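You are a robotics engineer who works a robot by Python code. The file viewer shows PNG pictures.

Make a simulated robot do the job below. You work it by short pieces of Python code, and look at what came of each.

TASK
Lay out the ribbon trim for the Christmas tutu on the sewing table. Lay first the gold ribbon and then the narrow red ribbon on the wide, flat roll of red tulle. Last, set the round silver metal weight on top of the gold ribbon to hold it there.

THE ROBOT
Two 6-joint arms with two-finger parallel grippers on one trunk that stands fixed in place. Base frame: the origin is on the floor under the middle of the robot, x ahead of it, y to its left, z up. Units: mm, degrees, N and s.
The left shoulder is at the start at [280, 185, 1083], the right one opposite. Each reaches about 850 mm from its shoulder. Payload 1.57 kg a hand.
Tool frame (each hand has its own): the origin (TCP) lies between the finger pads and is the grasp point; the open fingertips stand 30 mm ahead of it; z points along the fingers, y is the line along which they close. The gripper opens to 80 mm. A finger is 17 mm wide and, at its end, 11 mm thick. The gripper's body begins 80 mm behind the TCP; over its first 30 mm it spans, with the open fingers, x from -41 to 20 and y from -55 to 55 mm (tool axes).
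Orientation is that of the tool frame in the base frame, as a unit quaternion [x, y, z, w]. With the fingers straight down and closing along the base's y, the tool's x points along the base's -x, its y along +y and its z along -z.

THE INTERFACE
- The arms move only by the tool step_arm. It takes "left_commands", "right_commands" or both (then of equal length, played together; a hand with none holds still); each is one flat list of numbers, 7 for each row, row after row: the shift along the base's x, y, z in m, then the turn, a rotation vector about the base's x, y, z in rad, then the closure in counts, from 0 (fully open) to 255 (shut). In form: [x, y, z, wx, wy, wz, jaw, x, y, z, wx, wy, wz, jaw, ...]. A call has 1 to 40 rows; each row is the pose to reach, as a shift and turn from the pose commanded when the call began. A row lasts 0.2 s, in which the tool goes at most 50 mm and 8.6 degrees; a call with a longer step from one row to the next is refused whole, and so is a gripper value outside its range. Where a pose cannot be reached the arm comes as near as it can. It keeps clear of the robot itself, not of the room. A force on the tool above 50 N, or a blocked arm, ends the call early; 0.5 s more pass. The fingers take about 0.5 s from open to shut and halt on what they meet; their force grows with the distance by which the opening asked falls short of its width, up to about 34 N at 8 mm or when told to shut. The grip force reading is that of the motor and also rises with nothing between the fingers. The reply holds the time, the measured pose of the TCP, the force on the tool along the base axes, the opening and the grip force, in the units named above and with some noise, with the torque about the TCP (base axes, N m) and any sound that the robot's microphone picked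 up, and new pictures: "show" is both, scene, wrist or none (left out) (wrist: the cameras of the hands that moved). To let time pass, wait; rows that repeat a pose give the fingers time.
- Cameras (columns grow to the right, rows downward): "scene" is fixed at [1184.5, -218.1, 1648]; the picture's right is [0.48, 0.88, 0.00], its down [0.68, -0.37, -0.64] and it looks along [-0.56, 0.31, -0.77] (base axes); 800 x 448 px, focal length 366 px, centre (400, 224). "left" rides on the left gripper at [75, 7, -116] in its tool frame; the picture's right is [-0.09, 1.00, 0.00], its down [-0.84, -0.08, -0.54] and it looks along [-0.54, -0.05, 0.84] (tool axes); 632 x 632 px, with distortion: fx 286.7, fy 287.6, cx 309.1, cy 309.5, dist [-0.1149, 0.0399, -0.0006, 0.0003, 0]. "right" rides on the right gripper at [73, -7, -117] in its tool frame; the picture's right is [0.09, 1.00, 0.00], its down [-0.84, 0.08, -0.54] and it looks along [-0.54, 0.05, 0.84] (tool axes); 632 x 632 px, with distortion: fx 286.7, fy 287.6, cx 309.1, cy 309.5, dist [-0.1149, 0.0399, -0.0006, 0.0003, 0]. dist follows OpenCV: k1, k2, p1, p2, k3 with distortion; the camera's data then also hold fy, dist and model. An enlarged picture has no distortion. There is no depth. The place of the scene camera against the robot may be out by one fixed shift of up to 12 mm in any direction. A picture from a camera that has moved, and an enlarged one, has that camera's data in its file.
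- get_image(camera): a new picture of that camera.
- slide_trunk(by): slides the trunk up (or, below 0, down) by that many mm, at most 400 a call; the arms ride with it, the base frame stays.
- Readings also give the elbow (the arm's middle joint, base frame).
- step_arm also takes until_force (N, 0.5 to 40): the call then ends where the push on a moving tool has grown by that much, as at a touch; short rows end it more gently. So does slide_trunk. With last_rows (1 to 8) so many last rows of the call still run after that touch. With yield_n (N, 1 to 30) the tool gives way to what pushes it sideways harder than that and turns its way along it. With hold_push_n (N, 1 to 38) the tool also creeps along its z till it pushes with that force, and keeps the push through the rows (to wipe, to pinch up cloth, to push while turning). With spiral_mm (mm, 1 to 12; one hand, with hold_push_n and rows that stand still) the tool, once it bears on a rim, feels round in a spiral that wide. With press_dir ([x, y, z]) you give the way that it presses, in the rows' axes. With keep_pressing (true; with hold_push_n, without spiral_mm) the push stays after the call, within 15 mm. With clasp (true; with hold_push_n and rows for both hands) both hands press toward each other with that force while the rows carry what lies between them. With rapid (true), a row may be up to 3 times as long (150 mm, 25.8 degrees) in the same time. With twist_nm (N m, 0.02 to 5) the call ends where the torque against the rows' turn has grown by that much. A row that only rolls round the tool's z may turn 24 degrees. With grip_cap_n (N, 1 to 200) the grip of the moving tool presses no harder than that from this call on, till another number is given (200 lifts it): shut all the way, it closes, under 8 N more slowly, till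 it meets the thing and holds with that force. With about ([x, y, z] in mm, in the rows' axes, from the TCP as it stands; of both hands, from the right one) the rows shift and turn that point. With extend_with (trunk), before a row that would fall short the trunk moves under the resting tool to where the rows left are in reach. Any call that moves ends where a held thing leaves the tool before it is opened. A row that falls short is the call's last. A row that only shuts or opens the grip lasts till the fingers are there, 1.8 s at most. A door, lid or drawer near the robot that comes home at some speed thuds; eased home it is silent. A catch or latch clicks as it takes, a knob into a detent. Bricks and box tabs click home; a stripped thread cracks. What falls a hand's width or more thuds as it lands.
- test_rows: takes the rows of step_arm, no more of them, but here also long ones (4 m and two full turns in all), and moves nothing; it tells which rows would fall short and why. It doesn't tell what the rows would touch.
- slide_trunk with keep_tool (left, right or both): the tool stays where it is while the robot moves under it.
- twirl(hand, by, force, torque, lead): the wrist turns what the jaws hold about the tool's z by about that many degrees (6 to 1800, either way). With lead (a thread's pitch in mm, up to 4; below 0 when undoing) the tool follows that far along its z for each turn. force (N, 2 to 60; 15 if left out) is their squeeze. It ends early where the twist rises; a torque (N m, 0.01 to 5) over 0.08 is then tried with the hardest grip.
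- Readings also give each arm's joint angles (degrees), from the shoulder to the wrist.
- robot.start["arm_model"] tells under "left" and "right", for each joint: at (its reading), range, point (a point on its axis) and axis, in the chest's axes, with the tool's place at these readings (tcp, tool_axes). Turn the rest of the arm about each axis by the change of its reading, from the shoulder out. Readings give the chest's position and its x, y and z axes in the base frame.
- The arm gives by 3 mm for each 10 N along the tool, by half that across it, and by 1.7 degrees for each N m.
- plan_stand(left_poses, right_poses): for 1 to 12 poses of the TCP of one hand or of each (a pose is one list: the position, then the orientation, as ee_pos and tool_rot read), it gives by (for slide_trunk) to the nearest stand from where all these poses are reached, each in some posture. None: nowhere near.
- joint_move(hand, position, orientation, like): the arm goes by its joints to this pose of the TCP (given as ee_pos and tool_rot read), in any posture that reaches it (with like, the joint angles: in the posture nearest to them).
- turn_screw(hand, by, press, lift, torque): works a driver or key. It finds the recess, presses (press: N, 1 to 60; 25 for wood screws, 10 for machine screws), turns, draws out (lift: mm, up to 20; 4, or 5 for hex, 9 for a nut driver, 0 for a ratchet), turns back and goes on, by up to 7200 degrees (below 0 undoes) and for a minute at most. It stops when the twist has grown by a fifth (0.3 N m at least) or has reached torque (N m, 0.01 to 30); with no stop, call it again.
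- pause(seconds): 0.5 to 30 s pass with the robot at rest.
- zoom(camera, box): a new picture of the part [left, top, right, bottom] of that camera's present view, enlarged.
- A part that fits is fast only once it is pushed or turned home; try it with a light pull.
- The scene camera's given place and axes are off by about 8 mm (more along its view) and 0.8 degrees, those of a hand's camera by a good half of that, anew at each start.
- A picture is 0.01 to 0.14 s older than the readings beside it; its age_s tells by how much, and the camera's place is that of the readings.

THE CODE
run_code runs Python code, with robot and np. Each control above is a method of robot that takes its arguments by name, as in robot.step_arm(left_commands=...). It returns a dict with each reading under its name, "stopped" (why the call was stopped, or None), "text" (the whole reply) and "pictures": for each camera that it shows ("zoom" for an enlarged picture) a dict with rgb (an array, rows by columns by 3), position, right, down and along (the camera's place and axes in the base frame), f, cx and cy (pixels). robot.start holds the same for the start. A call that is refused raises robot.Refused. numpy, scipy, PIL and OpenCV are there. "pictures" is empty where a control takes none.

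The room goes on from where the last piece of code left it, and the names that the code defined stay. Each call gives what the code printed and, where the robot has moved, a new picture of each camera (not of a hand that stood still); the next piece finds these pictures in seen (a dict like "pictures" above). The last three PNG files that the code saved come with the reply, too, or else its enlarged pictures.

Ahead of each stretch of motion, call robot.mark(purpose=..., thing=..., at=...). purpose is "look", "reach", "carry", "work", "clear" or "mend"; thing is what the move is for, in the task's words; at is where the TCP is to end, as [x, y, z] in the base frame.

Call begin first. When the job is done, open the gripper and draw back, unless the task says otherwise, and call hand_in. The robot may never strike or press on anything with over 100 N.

Request:
begin()

```text
The code runs in /workdir/runs/start0.
time: 0.0
left_ee_pos: [385.6, 407.9, 963.3]
left_tool_rot: [0.0, 1.0, 0.0, 0.0]
left_force: [0.9, 0.1, 0.8]
left_ft_torque: [-0.02, -0.03, -0.01]
left_finger_gap: 79.9
left_grasp_force: 0.0
left_joint angles: [64.6, 3.2, 0.0, 142.5, 0.0, 34.3, -64.5]
left_elbow: [304.9, 234.1, 1408.4]
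right_ee_pos: [630.2, -27.4, 956.1]
right_tool_rot: [0.0, 1.0, -0.001, 0.0]
right_force: [-0.4, -0.4, 0.5]
right_ft_torque: [0.02, 0.03, 0.0]
right_finger_gap: 80.2
right_grasp_force: 0.0
right_joint angles: [-24.3, 22.9, 0.0, 114.6, 0.0, 42.5, 24.3]
right_elbow: [425.6, -115.3, 1370.6]
trunk travel left (down, up): [-678.0, 312.0]
chest position: [280.0, -0.0, 1083.3]
chest axes: [[1.0, 0.0, -0.0001], [0.0, 1.0, 0.0], [0.0001, 0.0, 1.0]]
at 0 s; pictures: scene, right, left
```

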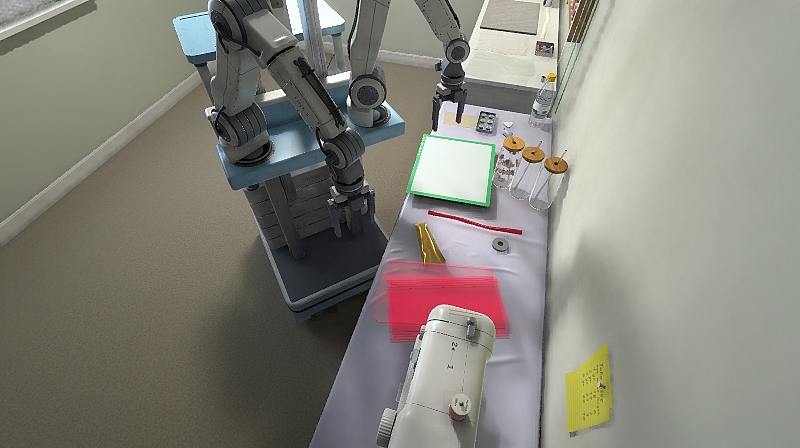

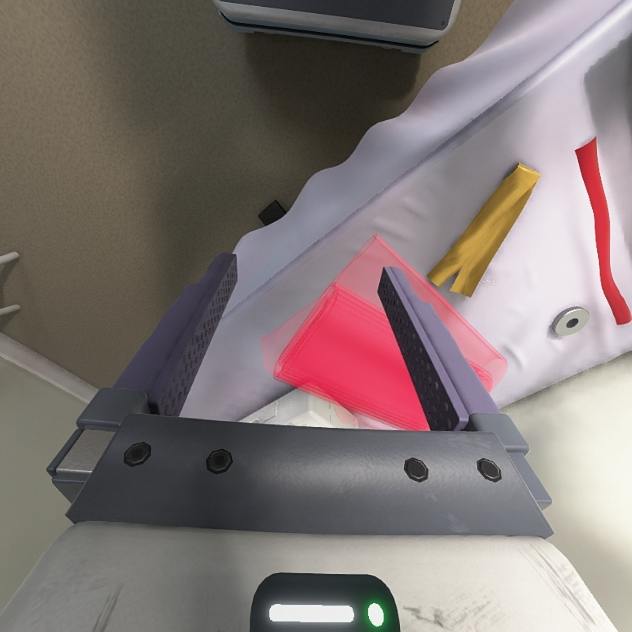

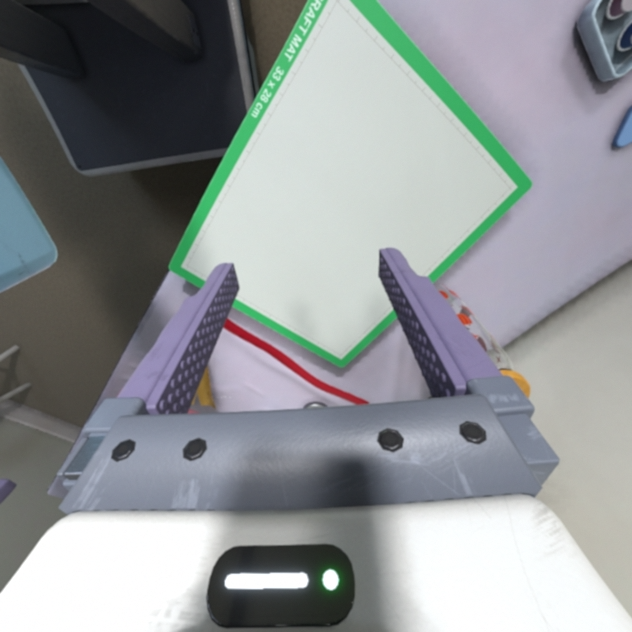

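```python
print(robot.start.keys())
for k,v in robot.start['pictures'].items():
    print(k,{a:b for a,b in v.items() if a!='rgb'})
print(robot.start['arm_model'])
z1=robot.zoom(camera='scene',box=[360,190,540,350])
z2=robot.zoom(camera='right',box=[400,120,632,352])
z3=robot.zoom(camera='right',box=[240,200,520,480])
for z in (z1,z2,z3):
    print({a:(b if a!='rgb' else b.shape) for a,b in z['pictures']['zoom'].items()})
```

```text
dict_keys(['stopped', 'text', 'time', 'left_ee_pos', 'left_tool_rot', 'left_force', 'left_ft_torque', 'left_finger_gap', 'left_grasp_force', 'left_joint angles', 'left_elbow', 'right_ee_pos', 'right_tool_rot', 'right_force', 'right_ft_torque', 'right_finger_gap', 'right_grasp_force', 'right_joint angles', 'right_elbow', 'trunk travel left (down, up)', 'chest position', 'chest axes', 'pictures', 'arm_model'])
scene {'position': array([1184.5, -218.1, 1648. ]), 'right': array([0.4777, 0.8785, 0.    ]), 'down': array([ 0.6757, -0.3674, -0.6391]), 'along': array([-0.5615,  0.3053, -0.7691]), 'f': 365.6, 'cx': 400.0, 'cy': 224.0, 'age_s': 0.1}
right {'position': array([ 556.2,  -34.7, 1074.1]), 'right': array([-9.180e-02,  9.957e-01,  1.000e-04]), 'down': array([0.8373, 0.0772, 0.5413]), 'along': array([ 0.539 ,  0.0498, -0.8408]), 'f': 286.7, 'cx': 309.1, 'cy': 309.5, 'fy': 287.6, 'dist': array([-0.1149,  0.0399, -0.0006,  0.0003,  0.    ]), 'model': 'radial', 'age_s': 0.117}
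left {'position': array([ 310.8,  414.6, 1081.4]), 'right': array([ 9.150e-02,  9.958e-01, -3.000e-04]), 'down': array([ 0.8373, -0.0768,  0.5413]), 'along': array([ 0.539 , -0.0498, -0.8408]), 'f': 286.7, 'cx': 309.1, 'cy': 309.5, 'fy': 287.6, 'dist': array([-0.1149,  0.0399, -0.0006,  0.0003,  0.    ]), 'model': 'radial', 'age_s': 0.119}
{'left': {'at': [64.56, 3.18, 0.0, 142.54, -0.01, 34.27, -64.55], 'range': [[-112.0, 112.0], [-18.0, 155.0], [0.0, 0.0], [2.0, 147.0], [-164.0, 164.0], [-115.0, 115.0], [-172.0, 172.0]], 'point': [[-0.1, 185.0, -99.9], [-0.1, 185.0, 0.1], [2.3, 189.9, 98.6], [22.9, 233.4, 326.3], [58.1, 307.3, 269.2], [106.1, 408.1, 105.5], [106.1, 408.1, 35.5]], 'axis': [[-0.0001, 0.0, 1.0], [-0.903, 0.4296, 0.0], [0.0, 0.0, 0.0], [-0.903, 0.4296, 0.0], [-0.242, -0.5086, 0.8263], [-0.9029, 0.4298, 0.0001], [-0.0001, -0.0003, 1.0]], 'slides': [False, False, False, False, False, False, False], 'tcp': [106.1, 408.1, -119.5], 'tool_axes': [[-1.0, 0.0, -0.0001], [0.0, 1.0, 0.0003], [0.0001, 0.0003, -1.0]]}, 'right': {'at': [-24.3, 22.85, 0.0, 114.64, 0.0, 42.51, 24.3], 'range': [[-112.0, 112.0], [-18.0, 155.0], [0.0, 0.0], [2.0, 147.0], [-164.0, 164.0], [-115.0, 115.0], [-172.0, 172.0]], 'point': [[-0.1, -185.0, -99.9], [-0.1, -185.0, 0.1], [34.8, -169.3, 91.0], [146.0, -119.1, 289.1], [227.3, -82.4, 244.4], [349.3, -27.3, 98.3], [349.3, -27.3, 28.3]], 'axis': [[0.0001, 0.0, -1.0], [-0.4116, 0.9114, 0.0], [0.0, 0.0, 0.0], [-0.4116, 0.9114, 0.0], [0.6158, 0.2781, -0.7372], [-0.4116, 0.9114, 0.0], [0.0, 0.0, -1.0]], 'slides': [False, False, False, False, False, False, False], 'tcp': [349.3, -27.3, -126.7], 'tool_axes': [[-1.0, -0.0001, 0.0], [-0.0001, 1.0, 0.0], [0.0, 0.0, -1.0]]}}
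{'position': array([1184.5, -218.1, 1648. ]), 'right': array([0.4777, 0.8785, 0.    ]), 'down': array([ 0.6757, -0.3674, -0.6391]), 'along': array([-0.5615,  0.3053, -0.7691]), 'f': 1023.7, 'cx': 260.0, 'cy': 95.2, 'age_s': 0.1, 'rgb': (448, 800, 3)}
{'position': array([ 556.2,  -34.7, 1074.1]), 'right': array([-9.180e-02,  9.957e-01,  1.000e-04]), 'down': array([0.8373, 0.0772, 0.5413]), 'along': array([ 0.539 ,  0.0498, -0.8408]), 'f': 698.4, 'cx': -224.5, 'cy': 508.5, 'age_s': 0.117, 'rgb': (632, 632, 3)}
{'position': array([ 556.2,  -34.7, 1074.1]), 'right': array([-9.180e-02,  9.957e-01,  1.000e-04]), 'down': array([0.8373, 0.0772, 0.5413]), 'along': array([ 0.539 ,  0.0498, -0.8408]), 'f': 602.2, 'cx': 152.0, 'cy': 244.7, 'age_s': 0.117, 'rgb': (632, 632, 3)}
at 0 s; pictures: 002_zoom.png, 003_zoom.png, 004_zoom.png
```

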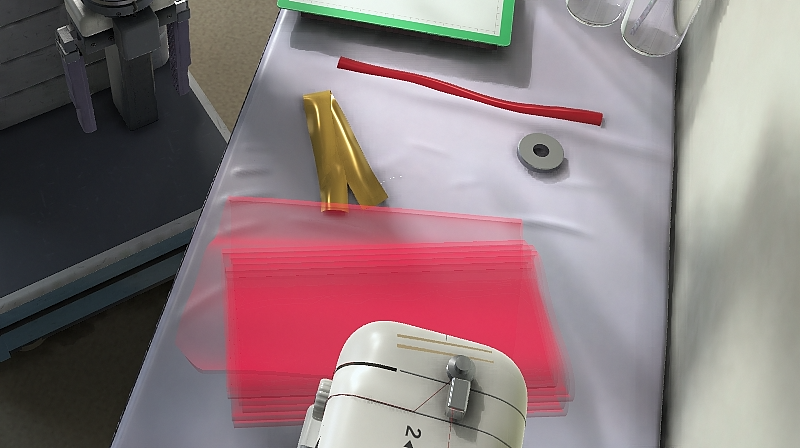

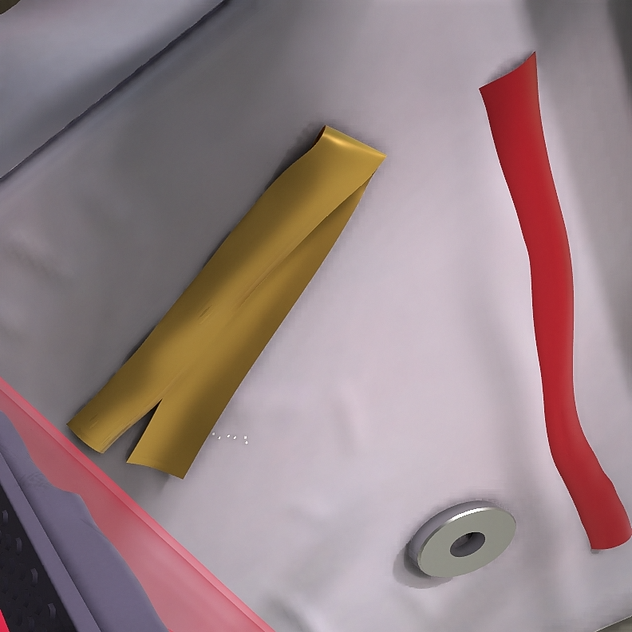

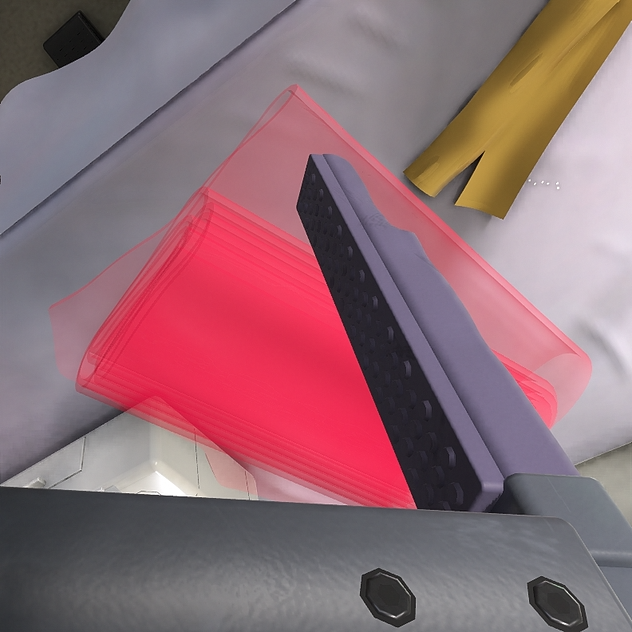

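```python
import cv2
from PIL import Image
from scipy.spatial.transform import Rotation as R
def ray(c,u,v):
    if 'dist' in c and c.get('dist') is not None:
        K=np.array([[c['f'],0,c['cx']],[0,c.get('fy',c['f']),c['cy']],[0,0,1]])
        x,y=cv2.undistortPoints(np.array([[[u,v]]],float),K,np.array(c['dist']))[0,0]
    else:
        x,y=(u-c['cx'])/c['f'],(v-c['cy'])/c['f']
    d=np.array(c['along'])+x*np.array(c['right'])+y*np.array(c['down'])
    return np.array(c['position']),d/np.linalg.norm(d)
def onz(c,u,v,z):
    o,d=ray(c,u,v); return o+d*(z-o[2])/d[2]
def tri(*obs):
    A=np.zeros((3,3));b=np.zeros(3);rs=[ray(*o) for o in obs]
    for o,d in rs:
        M=np.eye(3)-np.outer(d,d);A+=M;b+=M@o
    p=np.linalg.solve(A,b)
    return p.round(1),[round(float(np.linalg.norm(np.cross(p-o,d))),1) for o,d in rs]
def proj(c,p):
    q=np.array(p,float)-c['position']; x=q@c['right']/(q@c['along']); y=q@c['down']/(q@c['along'])
    if 'dist' in c and c.get('dist') is not None:
        k1,k2,p1,p2,k3=c['dist']; r=x*x+y*y; s=1+k1*r+k2*r*r+k3*r**3
        x,y=x*s+2*p1*x*y+p2*(r+2*x*x), y*s+p1*(r+2*y*y)+2*p2*x*y
    return np.array([c['f']*x+c['cx'],c.get('fy',c['f'])*y+c['cy']])
S1=z1['pictures']['zoom'];R2=z2['pictures']['zoom'];R3=z3['pictures']['zoom']
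P0=robot.start['pictures']
print('weight',tri((S1,540.5,150),(R2,467,544)))
print('gold fold L',tri((S1,303,96),(R2,325,126)))
print('gold fold R',tri((S1,331,91),(R2,386,156)))
print('gold end a',tri((S1,322,211),(R2,67,425)))
print('gold end b',tri((S1,347,211),(R2,103,454)))
print('gold end c',tri((S1,363,207),(R2,127,463)))
print('gold end d',tri((S1,388,198),(R2,183,478)))
print('gold crotch',tri((S1,347,182),(R2,161,399)))
print('red a',tri((S1,337,68),(R2,479,89)))
print('red b',tri((S1,340,57),(R2,535,51)))
print('red c',tri((S1,601,125),(R2,591,548)))
print('tulle corner',tri((S1,230,198),(R3,295,86)))
print('tulle corner2',tri((S1,521,220),(R3,590,357)))
print('tulle corner3',tri((S1,223,252),(R3,207,190)))
print('tulle corner4',tri((S1,233,427),(R3,78,388)))
z4=robot.zoom(camera='scene',box=[400,205,480,275])
z5=robot.zoom(camera='scene',box=[465,210,535,265])
z6=robot.zoom(camera='scene',box=[350,250,550,448])
```

```text
weight (array([746.6, 366.4, 758.5]), [1.6, 1.6])
gold fold L (array([559.3, 179. , 761.5]), [3.2, 3.2])
gold fold R (array([567.2, 210.7, 759.9]), [2.6, 2.6])
gold end a (array([698., 123., 753.]), [3.7, 3.7])
gold end b (array([711.4, 145.1, 755.3]), [4.0, 4.0])
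gold end c (array([715.6, 161. , 755.3]), [2.6, 2.6])
gold end d (array([719.7, 189.5, 758.9]), [3.8, 3.8])
gold crotch (array([679.6, 164.2, 754.2]), [3.5, 3.5])
red a (array([541.8, 233.4, 760.8]), [1.9, 1.9])
red b (array([528.7, 245.6, 761.2]), [2.4, 2.4])
red c (array([748. , 451.7, 749.9]), [0.3, 0.3])
tulle corner (array([647.9,  43. , 768.3]), [4.8, 4.8])
tulle corner2 (array([813.4, 285.8, 770.9]), [2.0, 2.0])
tulle corner3 (array([707. ,   5.1, 777.1]), [4.8, 4.8])
tulle corner4 (array([868.2, -64.8, 775.7]), [7.6, 7.6])
at 0 s; pictures: 005_zoom.png, 006_zoom.png, 007_zoom.png
```

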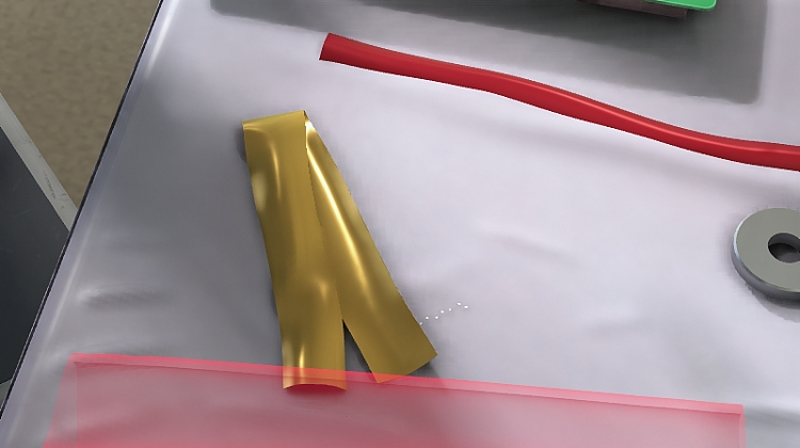

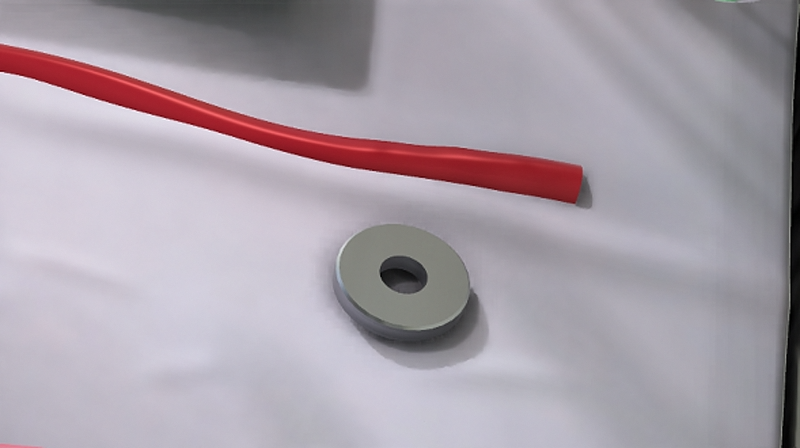

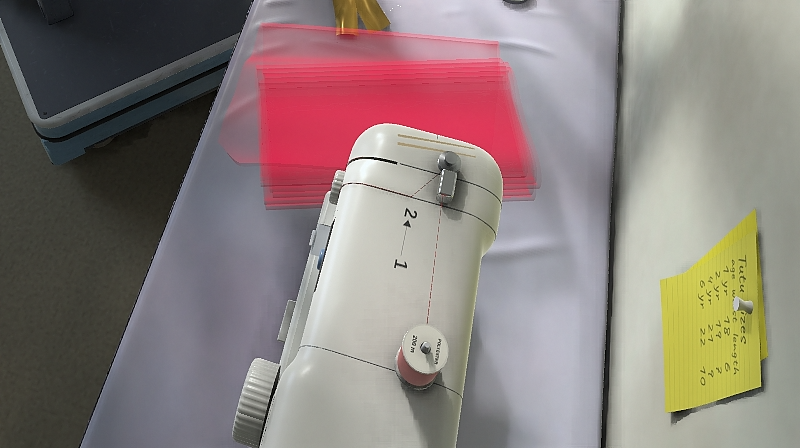

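```python
def projN(c,P):
    q=P-c['position']; w=q@c['along']; x=q@c['right']/w; y=q@c['down']/w
    bad=(w<=0)
    if 'dist' in c and c.get('dist') is not None:
        k1,k2,p1,p2,k3=c['dist']; r=x*x+y*y; s=1+k1*r+k2*r*r+k3*r**3
        x,y=x*s+2*p1*x*y+p2*(r+2*x*x), y*s+p1*(r+2*y*y)+2*p2*x*y
    u=c['f']*x+c['cx'];v=c.get('fy',c['f'])*y+c['cy']
    u[bad]=-1;v[bad]=-1
    return u,v
def ortho(c,z,x0,x1,y0,y1,s=1.5,grid=50,name=None):
    # picture right = +x, up = +y
    xs=np.arange(x0,x1,1/s);ys=np.arange(y1,y0,-1/s)
    X,Y=np.meshgrid(xs,ys);P=np.stack([X,Y,np.full_like(X,z)],-1)
    u,v=projN(c,P)
    im=cv2.remap(np.ascontiguousarray(c['rgb']),u.astype(np.float32),v.astype(np.float32),cv2.INTER_LINEAR)
    ov=im.copy()
    for x in range(int(np.ceil(x0/grid)*grid),int(x1),grid):
        cv2.line(ov,(int((x-x0)*s),0),(int((x-x0)*s),im.shape[0]),(0,255,255),1)
    for y in range(int(np.ceil(y0/grid)*grid),int(y1),grid):
        cv2.line(ov,(0,int((y1-y)*s)),(im.shape[1],int((y1-y)*s)),(0,255,255),1)
    im=cv2.addWeighted(im,.7,ov,.3,0)
    for x in range(int(np.ceil(x0/grid)*grid),int(x1),grid):
        cv2.putText(im,str(x),(int((x-x0)*s)+2,12),0,.4,(0,0,255),1)
    for y in range(int(np.ceil(y0/grid)*grid),int(y1),grid):
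        cv2.putText(im,str(y),(2,int((y1-y)*s)-2),0,.4,(0,0,255),1)
    if name: Image.fromarray(im).save(name)
    return im
zs=robot.zoom(camera='scene',box=[330,140,590,400])['pictures']['zoom']
ortho(zs,755,400,1050,-150,600,1.3,name='a.png')
ortho(P0['right'],755,400,1050,-150,600,1.3,name='b.png')
ortho(P0['left'],755,400,1050,-150,600,1.3,name='c.png');
```

```text
at 0 s; pictures: a.png, b.png, c.png
```

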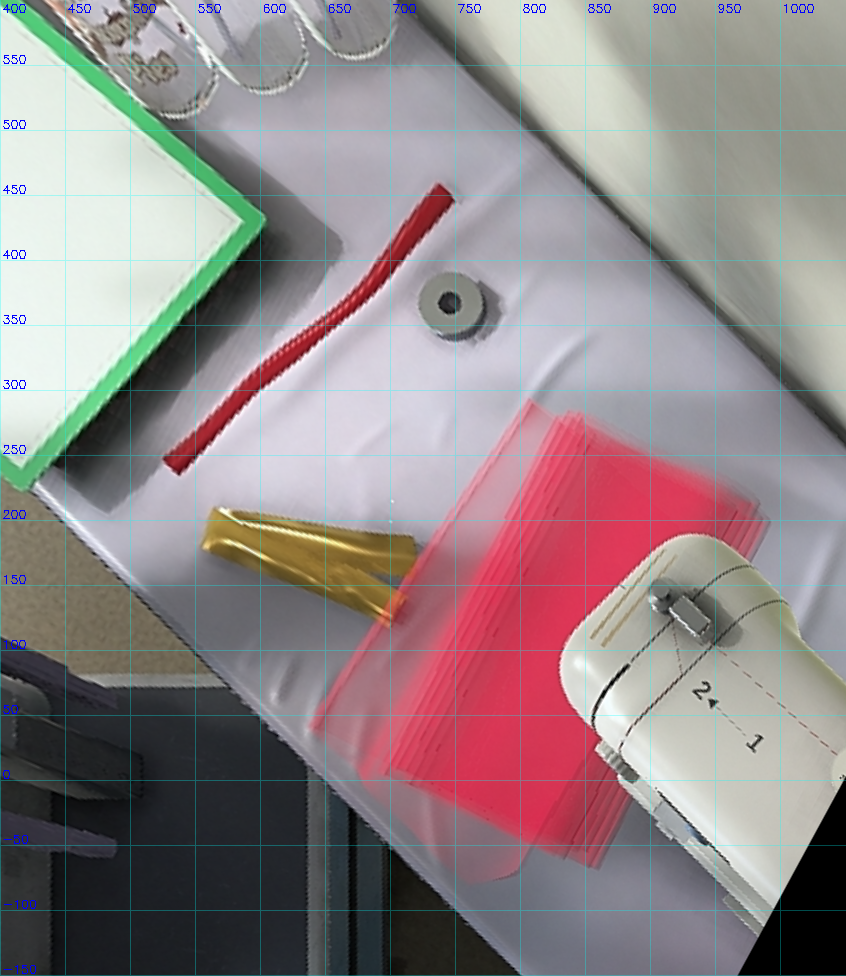

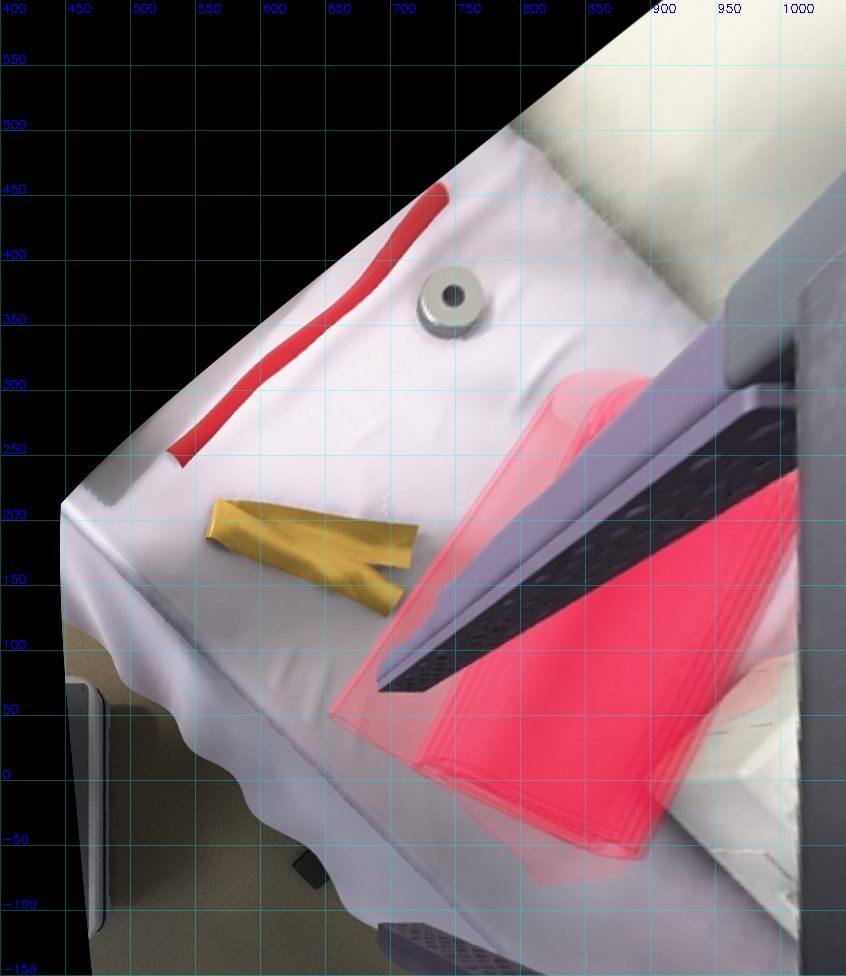

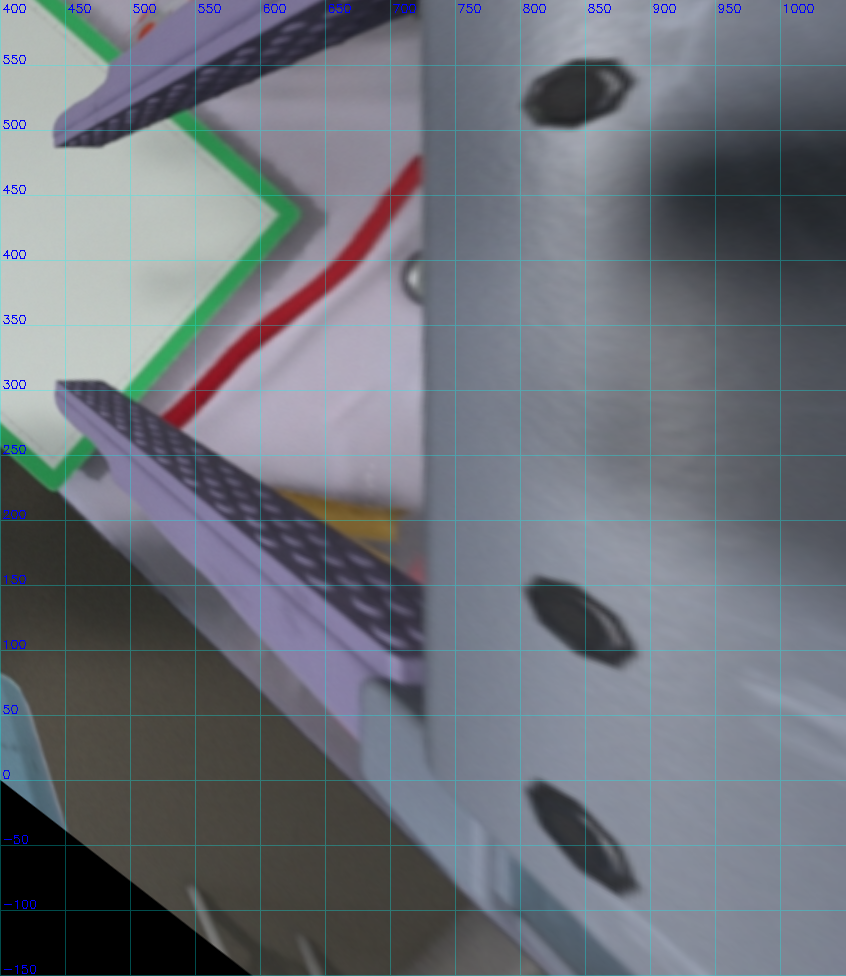

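```python
Q0=R.from_quat([0,1,0,0])
def Ry(yaw): return R.from_euler('z',yaw,degrees=True)*Q0
last=robot.start
def cnt(gap): return float(np.clip((80-gap)/80*255,0,255))
def rowto(p,rot,gap,st=None):
    st=st or last
    p0=np.array(st['left_ee_pos']);r0=R.from_quat(st['left_tool_rot'])
    return list((np.array(p)-p0)/1000)+list((rot*r0.inv()).as_rotvec())+[cnt(gap)]
rows=[]
for p,y in [((630,175,880),-14),((630,175,775),-14),((630,175,880),-14),((880,115,870),63),((880,115,810),63),((880,115,870),63),((640,345,775),43),((822,123,810),63),((746,368,775),45)]:
    rows+=rowto(p,Ry(y),80)
print(robot.test_rows(left_commands=[float(x) for x in rows])['text'])
z7=robot.zoom(camera='right',box=[490,145,560,215])
z8=robot.zoom(camera='right',box=[250,260,380,410])
z9=robot.zoom(camera='left',box=[180,270,400,430])
```

```text
every row is in reach
at 0 s; pictures: scene, 010_zoom.png, 011_zoom.png, 012_zoom.png
```

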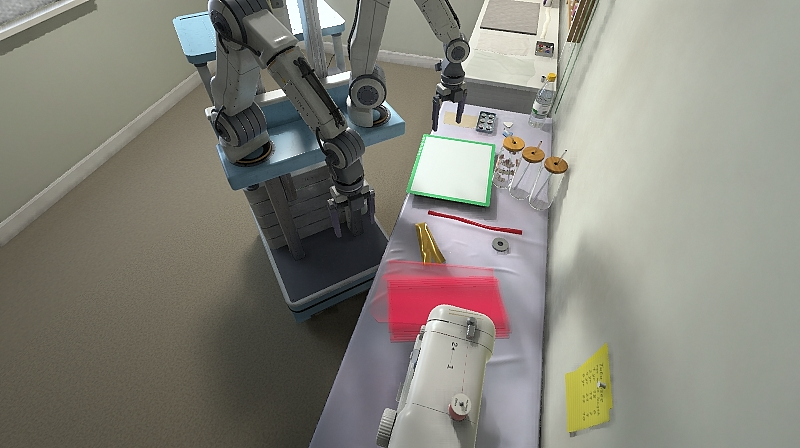

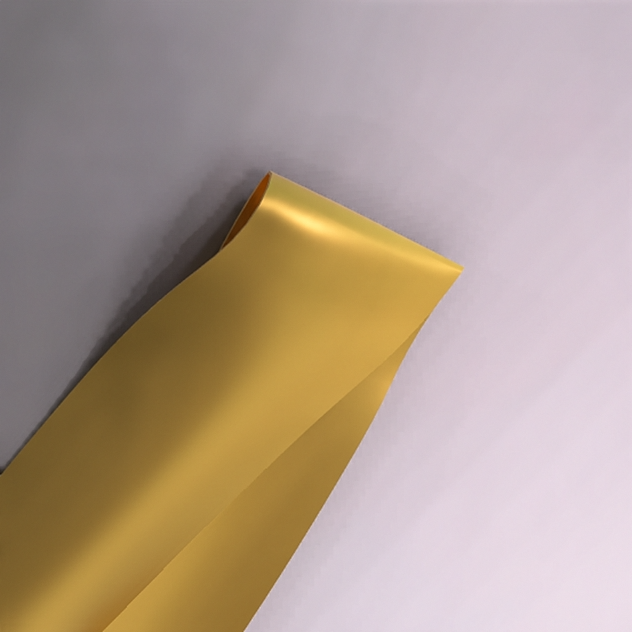

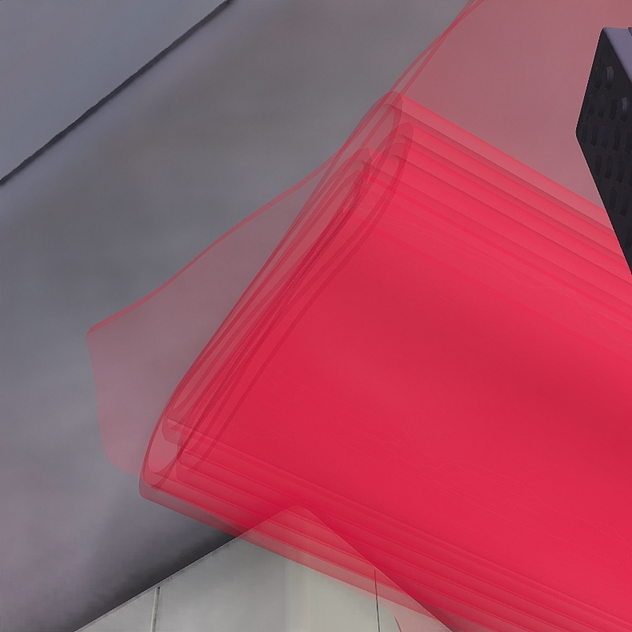

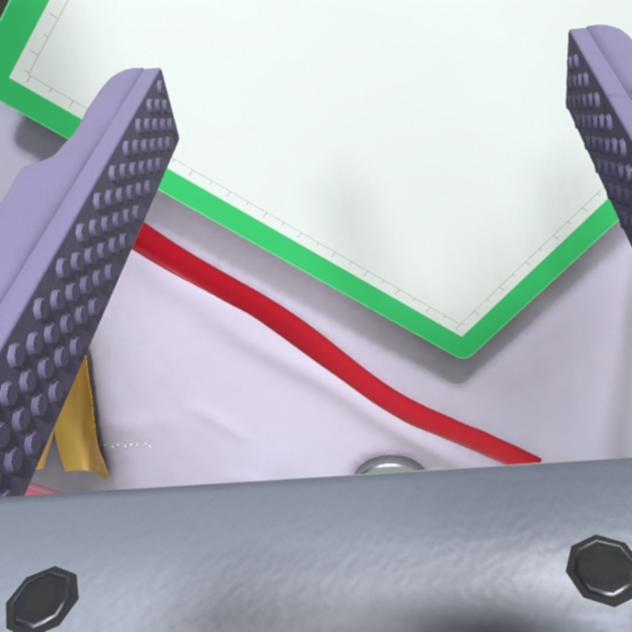

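```python
L9=z9['pictures']['zoom'];S4=z4['pictures']['zoom']
for nm,l,s,r in [('d',(108,477),(437,356),(183,478)),('c',(65,470),(379,383),(127,463)),('dot',(150,446),(466,307),(247,442))]:
    print(nm,'LS',tri((L9,*l),(S4,*s)),'LR',tri((L9,*l),(R2,*r)),'SR',tri((S4,*s),(R2,*r)),'all',tri((L9,*l),(S4,*s),(R2,*r)))
print('mat corner',tri((L9,465,358),(S1,510,46)))
# finger tips as seen by hand cameras
for h in ('left','right'):
    p=np.array(robot.start[h+'_ee_pos']);r=R.from_quat(robot.start[h+'_tool_rot'])
    for t in [(8.5,-40,30),(-8.5,-40,30),(8.5,40,30),(-8.5,40,30)]:
        w=p+r.apply(t)
        print(h,t,proj(P0[h],w).round(1),proj(L9 if h=='left' else R3,w).round(1),proj(S1,w).round(1))
z10=robot.zoom(camera='scene',box=[415,85,485,140])
c=z10['pictures']['zoom']
p=np.array(robot.start['left_ee_pos']);r=R.from_quat(robot.start['left_tool_rot'])
for t in [(8.5,-40,30),(-8.5,-40,30),(8.5,40,30),(-8.5,40,30)]: print(proj(c,p+r.apply(t)).round(1))
```

```text
d LS (array([718.7, 198.2, 746.9]), [7.7, 7.7]) LR (array([726.3, 203.3, 745.5]), [0.6, 0.6]) SR (array([719.7, 189.6, 759. ]), [3.6, 3.6]) all (array([720.8, 198.3, 749.1]), [6.9, 9.1, 4.0])
c LS (array([716. , 168.7, 741.6]), [7.7, 7.7]) LR (array([723.3, 173.5, 739.8]), [0.2, 0.2]) SR (array([716.6, 161.1, 753.1]), [3.7, 3.7]) all (array([717.9, 168.8, 743.6]), [6.9, 9.0, 3.5])
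dot LS (array([698.6, 228.9, 740.6]), [8.2, 8.2]) LR (array([705.9, 234.3, 738.6]), [0.3, 0.3]) SR (array([699.6, 219.2, 752.3]), [3.2, 3.2]) all (array([700.5, 228.8, 742.3]), [7.4, 9.3, 3.3])
mat corner (array([615.2, 430.8, 766.5]), [6.4, 6.4])
left (8.5, -40, 30) [238.5 272.5] [175.6  95.4] [ 371.8 -168.2]
left (-8.5, -40, 30) [244.7 298.1] [193.3 166.7] [ 379.8 -160.3]
left (8.5, 40, 30) [379.4 260.6] [569.   62.1] [ 429.2 -187.8]
left (-8.5, 40, 30) [378.4 287.4] [565.6 136.9] [ 437.5 -180.2]
right (8.5, -40, 30) [239.7 259.5] [  4.7 138.9] [107.6 123.9]
right (-8.5, -40, 30) [240.7 286.4] [  7.2 196. ] [115.2 137.1]
right (8.5, 40, 30) [381.  271.4] [304.3 164.2] [188.   91.3]
right (-8.5, 40, 30) [374.7 297.1] [290.7 218.6] [196.2 103.9]
[318. 366.]
[341.3 389. ]
[484.9 309. ]
[509. 331.]
at 0 s; pictures: 014_zoom.png
```

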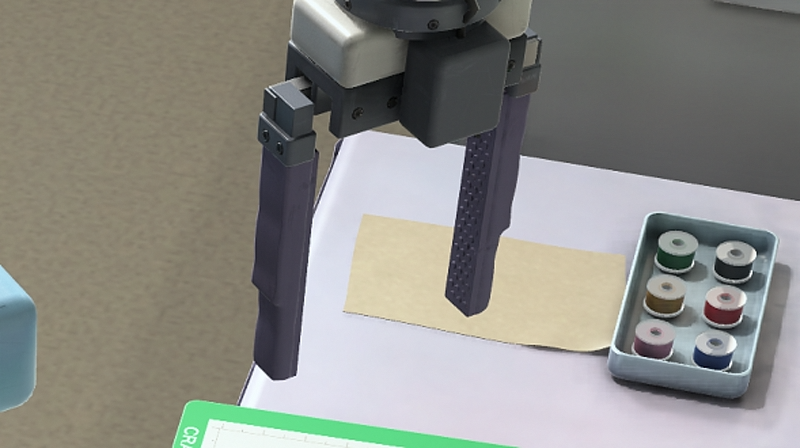

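```python
from scipy.interpolate import PchipInterpolator
def yaw_of(st):
    return (R.from_quat(st['left_tool_rot'])*Q0.inv()).as_euler('zyx',degrees=True)[0]
cur_gap=80.0
def plan(wps,vmax=200,wmax=36,hold=0,sig=25):
    # wps: (x,y,z,yaw,gap); rounded polyline with eased timing
    p0=np.array(list(last['left_ee_pos'])+[yaw_of(last),cur_gap],float)
    W=np.vstack([p0,np.array(wps,float)])
    seg=np.maximum(np.linalg.norm(np.diff(W[:,:3],axis=0),axis=1),np.abs(np.diff(W[:,3]))*vmax/wmax)+1e-3
    s=np.r_[0,np.cumsum(seg)];N=600;ss=np.linspace(0,s[-1],N)
    D=np.stack([np.interp(ss,s,W[:,i]) for i in range(5)],1)
    if len(wps)>1:
        from scipy.ndimage import gaussian_filter1d
        E=np.vstack([2*D[0]-D[:0:-1],D,2*D[-1]-D[-2::-1]])
        D=gaussian_filter1d(E,min(sig/s[-1]*N,N/4),axis=0)[N-1:2*N-1]
    ta=0.5;T=max(s[-1]/vmax+ta,2*ta*0.8);n=int(np.ceil(T/0.2));T=n*0.2
    tt=np.linspace(0,T,400);v=np.minimum(1,np.minimum(tt,T-tt)/ta);c=np.cumsum(v);c=c/c[-1]*s[-1]
    sk=np.interp(np.arange(1,n+1)*0.2,tt,c)
    K=np.stack([np.interp(sk,ss,D[:,i]) for i in range(5)],1)
    return np.vstack([K]+[K[-1:]]*hold)
def brief(r):
    print({k:r[k] for k in ('stopped','time','left_ee_pos','left_force','left_ft_torque','left_finger_gap','left_grasp_force') if k in r},'yaw',round(yaw_of(r),1),'rot',r['left_tool_rot'])
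    for l in r['text'].split('\n'):
        if not l.startswith(('left_','right_','time','chest','trunk')): print('  ',l)
def run(K,**kw):
    global last,cur_gap
    rows=[]
    for k in K: rows+=rowto(k[:3],Ry(k[3]),k[4])
    r=robot.step_arm(left_commands=[float(x) for x in rows],**kw)
    last=r;cur_gap=float(K[-1][4]);brief(r);return r
robot.mark(purpose='reach',thing='gold ribbon',at=[643,182,845])
r=run(plan([(620,203,895,-15,72),(643,182,845,-16,72)]))
A=robot.get_image(camera='left');LA=A['pictures']['left'];stA=last
LAz=robot.zoom(camera='left',box=[190,50,430,350])['pictures']['zoom']
```

```text
{'stopped': None, 'time': 3.0, 'left_ee_pos': [645.4, 182.7, 844.9], 'left_force': [0.7, 0.3, -0.3], 'left_ft_torque': [0.04, 0.0, 0.04], 'left_finger_gap': 71.0, 'left_grasp_force': 0.0} yaw -15.9 rot [0.138, 0.99, -0.001, 0.002]
   left joints allow a turn about the tool's z of: [150.0, -190.0]
at 3 s; pictures: scene, left, 017_zoom.png
```

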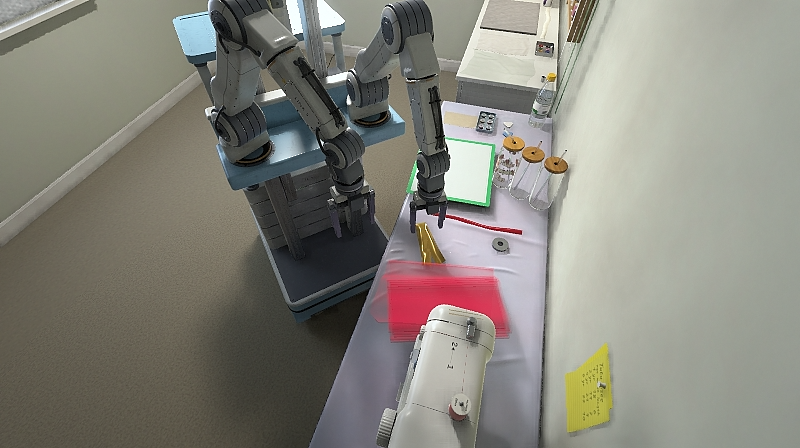

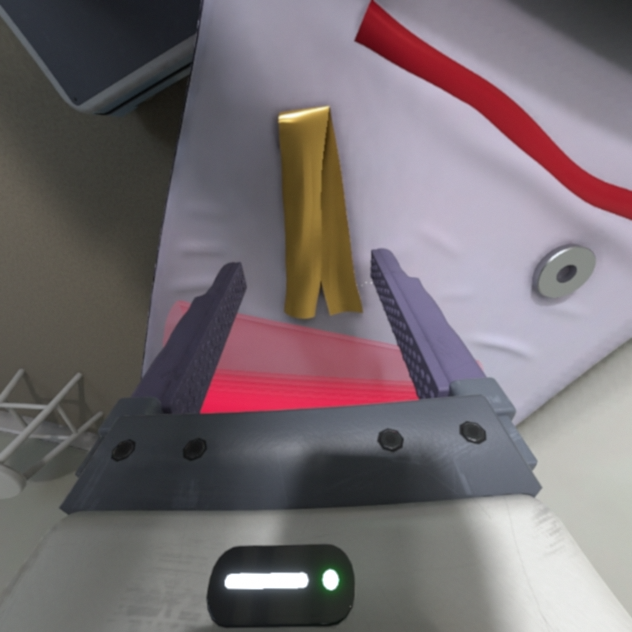

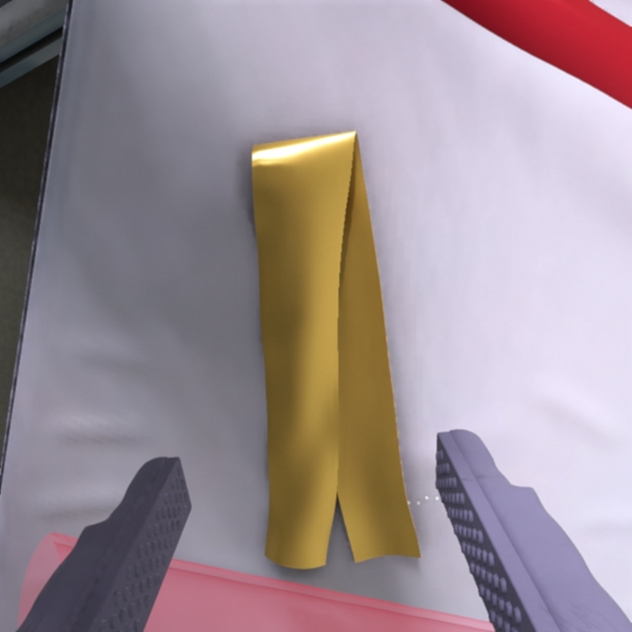

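```python
from scipy.optimize import least_squares
SA=robot.zoom(camera='scene',box=[395,190,465,245])['pictures']['zoom']
LAw=robot.zoom(camera='left',box=[510,220,620,330])['pictures']['zoom']
LAr=robot.zoom(camera='left',box=[340,0,632,292])['pictures']['zoom']
def corr(c,e):
    B=np.stack([c['right'],c['down'],c['along']],1)
    B2=B@R.from_rotvec(np.radians(e[3:])).as_matrix()
    d=dict(c);d['position']=np.array(c['position'])+B@e[:3];d['right'],d['down'],d['along']=B2.T
    return d
pts={
'foldL':[('s',S1,303,96),('r',R2,325,126),('l',LAz,252,146)],
'foldR':[('s',S1,331,91),('r',R2,386,156),('l',LAz,356,130)],
'a':[('s',S4,283,388),('r',R2,67,425),('l',LAz,265,553)],
'b':[('s',S4,346,389),('r',R2,103,454),('l',LAz,326,564)],
'c':[('s',S4,379,383),('r',R2,127,463),('l',LAz,355,562),('l',L9,65,470)],
'd':[('s',S4,437,356),('r',R2,183,478),('l',LAz,421,557),('l',L9,108,477)],
'crotch':[('s',S4,343,319),('r',R2,161,399),('l',LAz,338,494)],
'dot':[('s',S4,466,307),('r',R2,247,442),('l',L9,150,446)],
'weight':[('s',S1,540.5,150),('r',R2,467,544),('l',LA,567,273)],
'reda':[('s',S4,319,59),('r',R2,479,89),('l',LA,355,40)],
'tul1':[('s',S1,230,198),('r',R3,295,86),('l',LAz,52,533)],
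}
def tipw(st,h,t): return np.array(st[h+'_ee_pos'])+R.from_quat(st[h+'_tool_rot']).apply(t)
s0=robot.start
tips=[('l',L9,s0,'left',1,-1,161,69),('l',L9,s0,'left',-1,-1,179,138),('l',L9,s0,'left',1,1,570,30),('l',L9,s0,'left',-1,1,566,105),
('l',LAz,stA,'left',1,-1,179,458),('l',LAz,stA,'left',-1,-1,191,505),('l',LAz,stA,'left',1,1,438,434),
('r',R3,s0,'right',1,1,310,155),('r',R3,s0,'right',-1,1,296,207),('r',P0['right'],s0,'right',1,-1,237,254),
('s',z10['pictures']['zoom'],s0,'left',1,1,445,295),('s',z10['pictures']['zoom'],s0,'left',-1,1,467,317),('s',z10['pictures']['zoom'],s0,'left',-1,-1,297,377)]
def BA():
    names=list(pts)
    def res(x):
        E={'s':x[:6],'l':x[6:12],'r':x[12:18]};g=x[18:21];P=x[21:].reshape(-1,3);o=[]
        o+=list(E['s']/[8,8,10,.6,.6,.6])+list(E['l']/[3,3,3,.35,.35,.35])+list(E['r']/[3,3,3,.35,.35,.35])+list(g/[.7,1,1])
        for n,p in zip(names,P):
            for k,c,u,v in pts[n]:
                cc=corr(c,E[k]);o+=list((proj(cc,p)-[u,v])/c['f']/0.003)
        for k,c,st,h,sx,sy,u,v in tips:
            p=tipw(st,h,[sx*(8.5+g[0]),sy*(st[h+'_finger_gap']/2+g[1]),30+g[2]])
            o+=list((proj(corr(c,E[k]),p)-[u,v])/c['f']/0.003)
        return np.array(o)
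    x0=np.r_[np.zeros(21),np.ravel([tri(*[o[1:] for o in pts[n]])[0] for n in names])]
    s=least_squares(res,x0,loss='soft_l1');x=s.x
    E={'s':x[:6],'l':x[6:12],'r':x[12:18]}
    print({k:v.round(2) for k,v in E.items()},x[18:21].round(1),'rms',np.sqrt(np.mean(s.fun**2)))
    PP=dict(zip(names,x[21:].reshape(-1,3)))
    for n in names: print(n,PP[n].round(1))
    return E,PP
E,PP=BA()
```

```text
{'s': array([ 5.71,  2.26, -2.67, -0.2 ,  0.58, -0.21]), 'l': array([ 2.74,  6.57,  1.36,  0.06, -0.34,  0.13]), 'r': array([ 0.17,  1.93,  0.63, -0.35, -0.06,  0.02])} [-0.2  1.3  0.1] rms 0.6220392671630978
foldL [562.8 194.5 745.4]
foldR [571.  226.5 744.7]
a [707.6 133.9 740.8]
b [723.1 158.7 741.6]
c [726.4 172.5 743.1]
d [730.2 202.5 749. ]
crotch [689.4 177.1 742.5]
dot [709.6 233.3 741.5]
weight [758.  384.9 747.7]
reda [544.4 252.4 742.3]
tul1 [657.7  53.4 750.7]
at 3 s; pictures: 019_zoom.png, 020_zoom.png, 021_zoom.png
```

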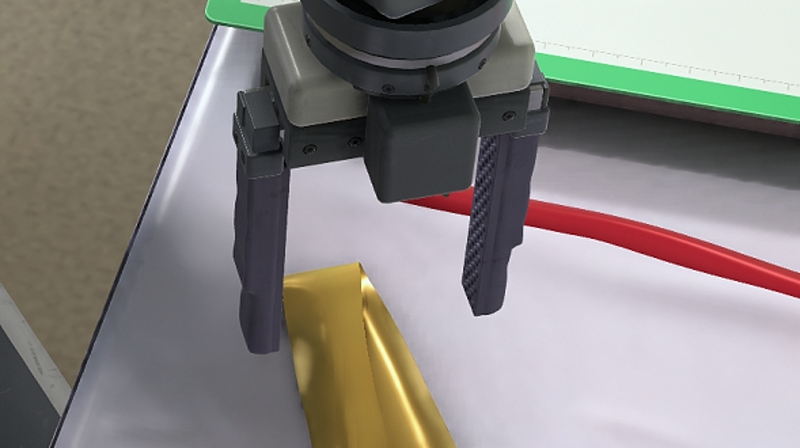

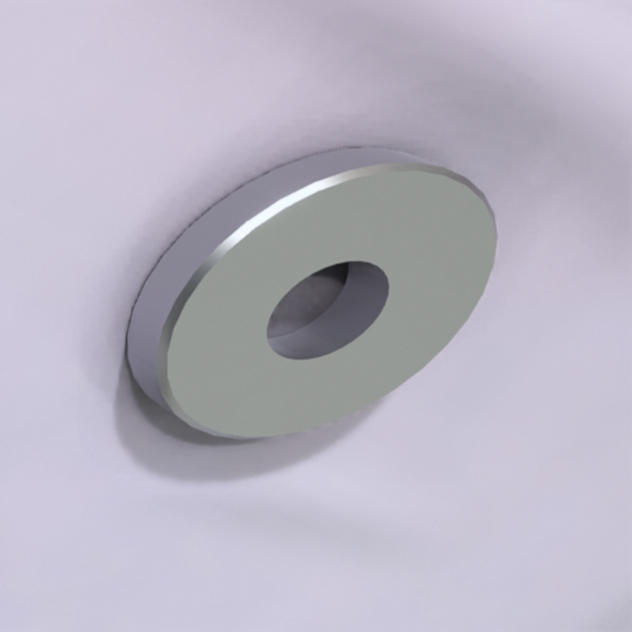

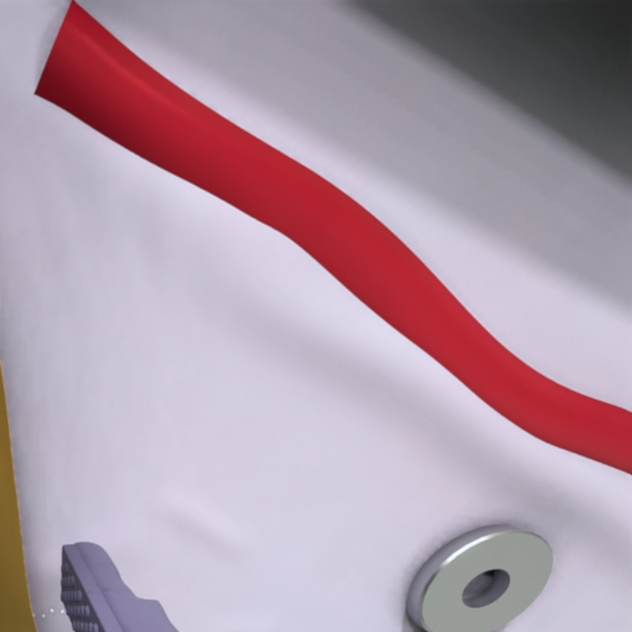

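```python
ortho(corr(LAz,E['l']),742,540,760,100,260,4,grid=20,name='a.png')
ortho(corr(zs,E['s']),762,500,1050,-120,500,1.5,name='b.png')
ortho(corr(P0['right'],E['r']),762,500,1050,-120,500,1.5,name='c.png')
cS=corr(S1,E['s']);cR=corr(R3,E['r'])
print('tulle corner2',tri((cS,521,220),(cR,590,357)))
print('tulle corner3',tri((cS,223,252),(cR,207,190)))
print('tulle corner4',tri((cS,233,427),(cR,78,388)))
```

```text
tulle corner2 (array([825.7, 299. , 763.8]), [0.5, 0.5])
tulle corner3 (array([716.9,  12.4, 768.8]), [0.9, 0.9])
tulle corner4 (array([879.7, -59.4, 772.4]), [1.7, 1.7])
at 3 s; pictures: a.png, b.png, c.png
```

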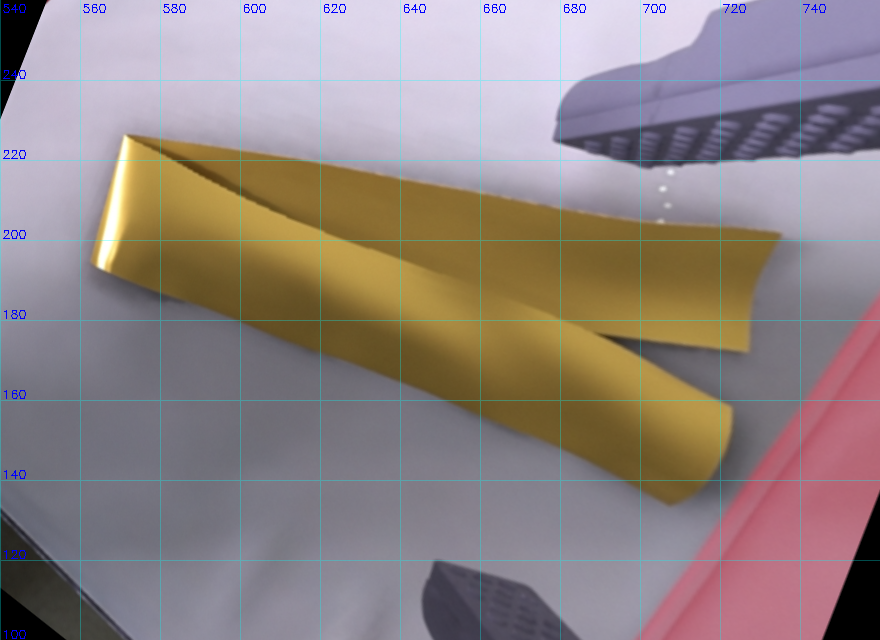

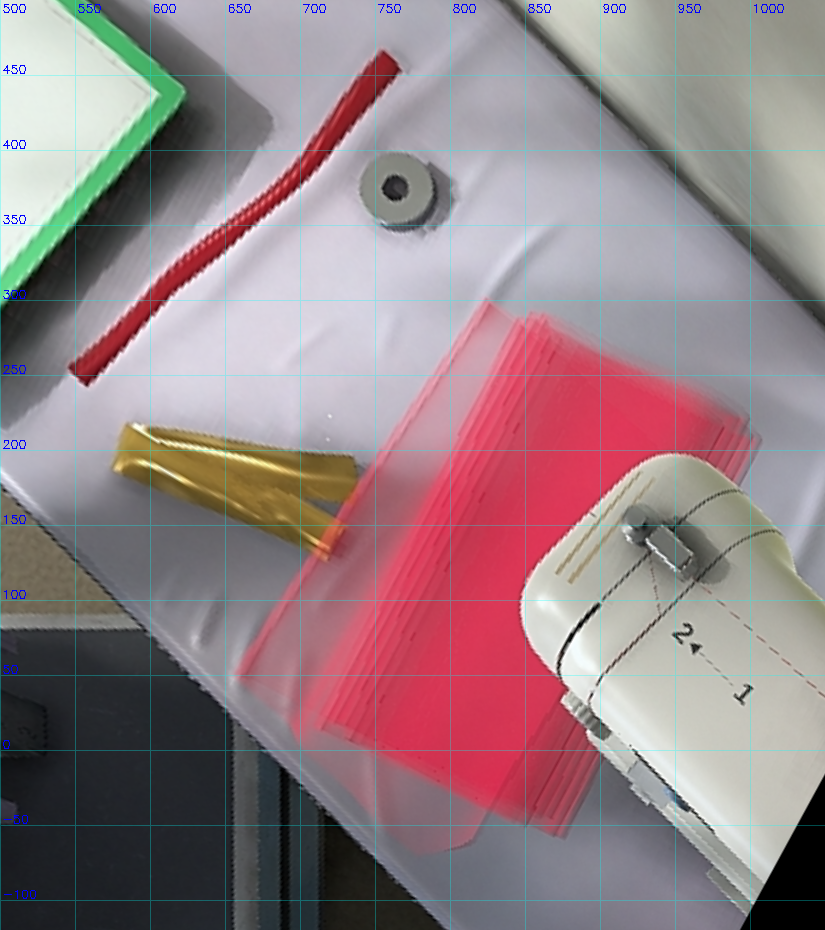

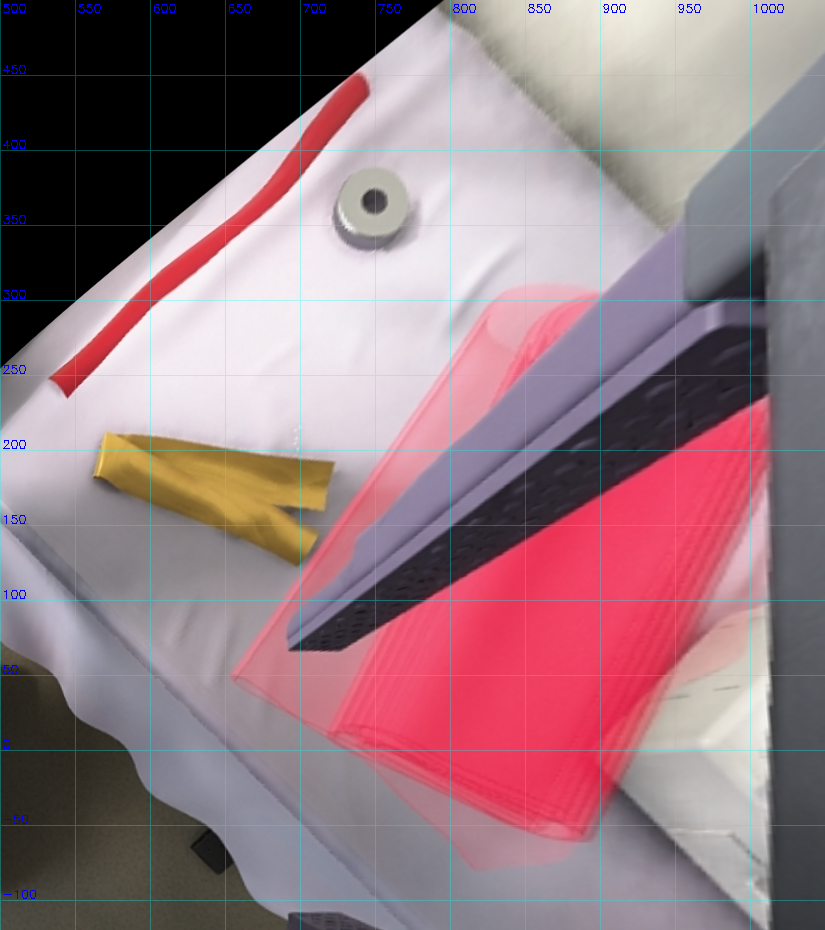

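```python
robot.mark(purpose='reach',thing='gold ribbon',at=[643,189,769])
r=run(plan([(643,189,779,-16,72)],vmax=150))
r=run([(643,189,z,-16,72) for z in np.arange(777,760,-2.0)],until_force=3)
```

```text
{'stopped': None, 'time': 4.4, 'left_ee_pos': [641.7, 189.2, 777.1], 'left_force': [-0.2, 0.0, -0.3], 'left_ft_torque': [0.03, 0.0, -0.01], 'left_finger_gap': 71.0, 'left_grasp_force': 0.1} yaw -15.9 rot [0.138, 0.99, 0.001, -0.003]
   left joints allow a turn about the tool's z of: [160.0, -190.0]
{'stopped': "stopped in row 8 (left hand): the force on the tool changed by as much as was asked; the commanded pose now lies on the row's line, as far along as the tool got", 'time': 6.5, 'left_ee_pos': [643.6, 187.5, 770.2], 'left_force': [0.0, 0.1, 1.5], 'left_ft_torque': [0.03, -0.03, -0.01], 'left_finger_gap': 71.0, 'left_grasp_force': 0.0} yaw -16.4 rot [0.143, 0.99, 0.001, 0.0]
   left joints allow a turn about the tool's z of: [150.0, -190.0]
   stopped in row 8 (left hand): the force on the tool changed by as much as was asked; the commanded pose now lies on the row's line, as far along as the tool got
at 7 s; pictures: scene, left
```

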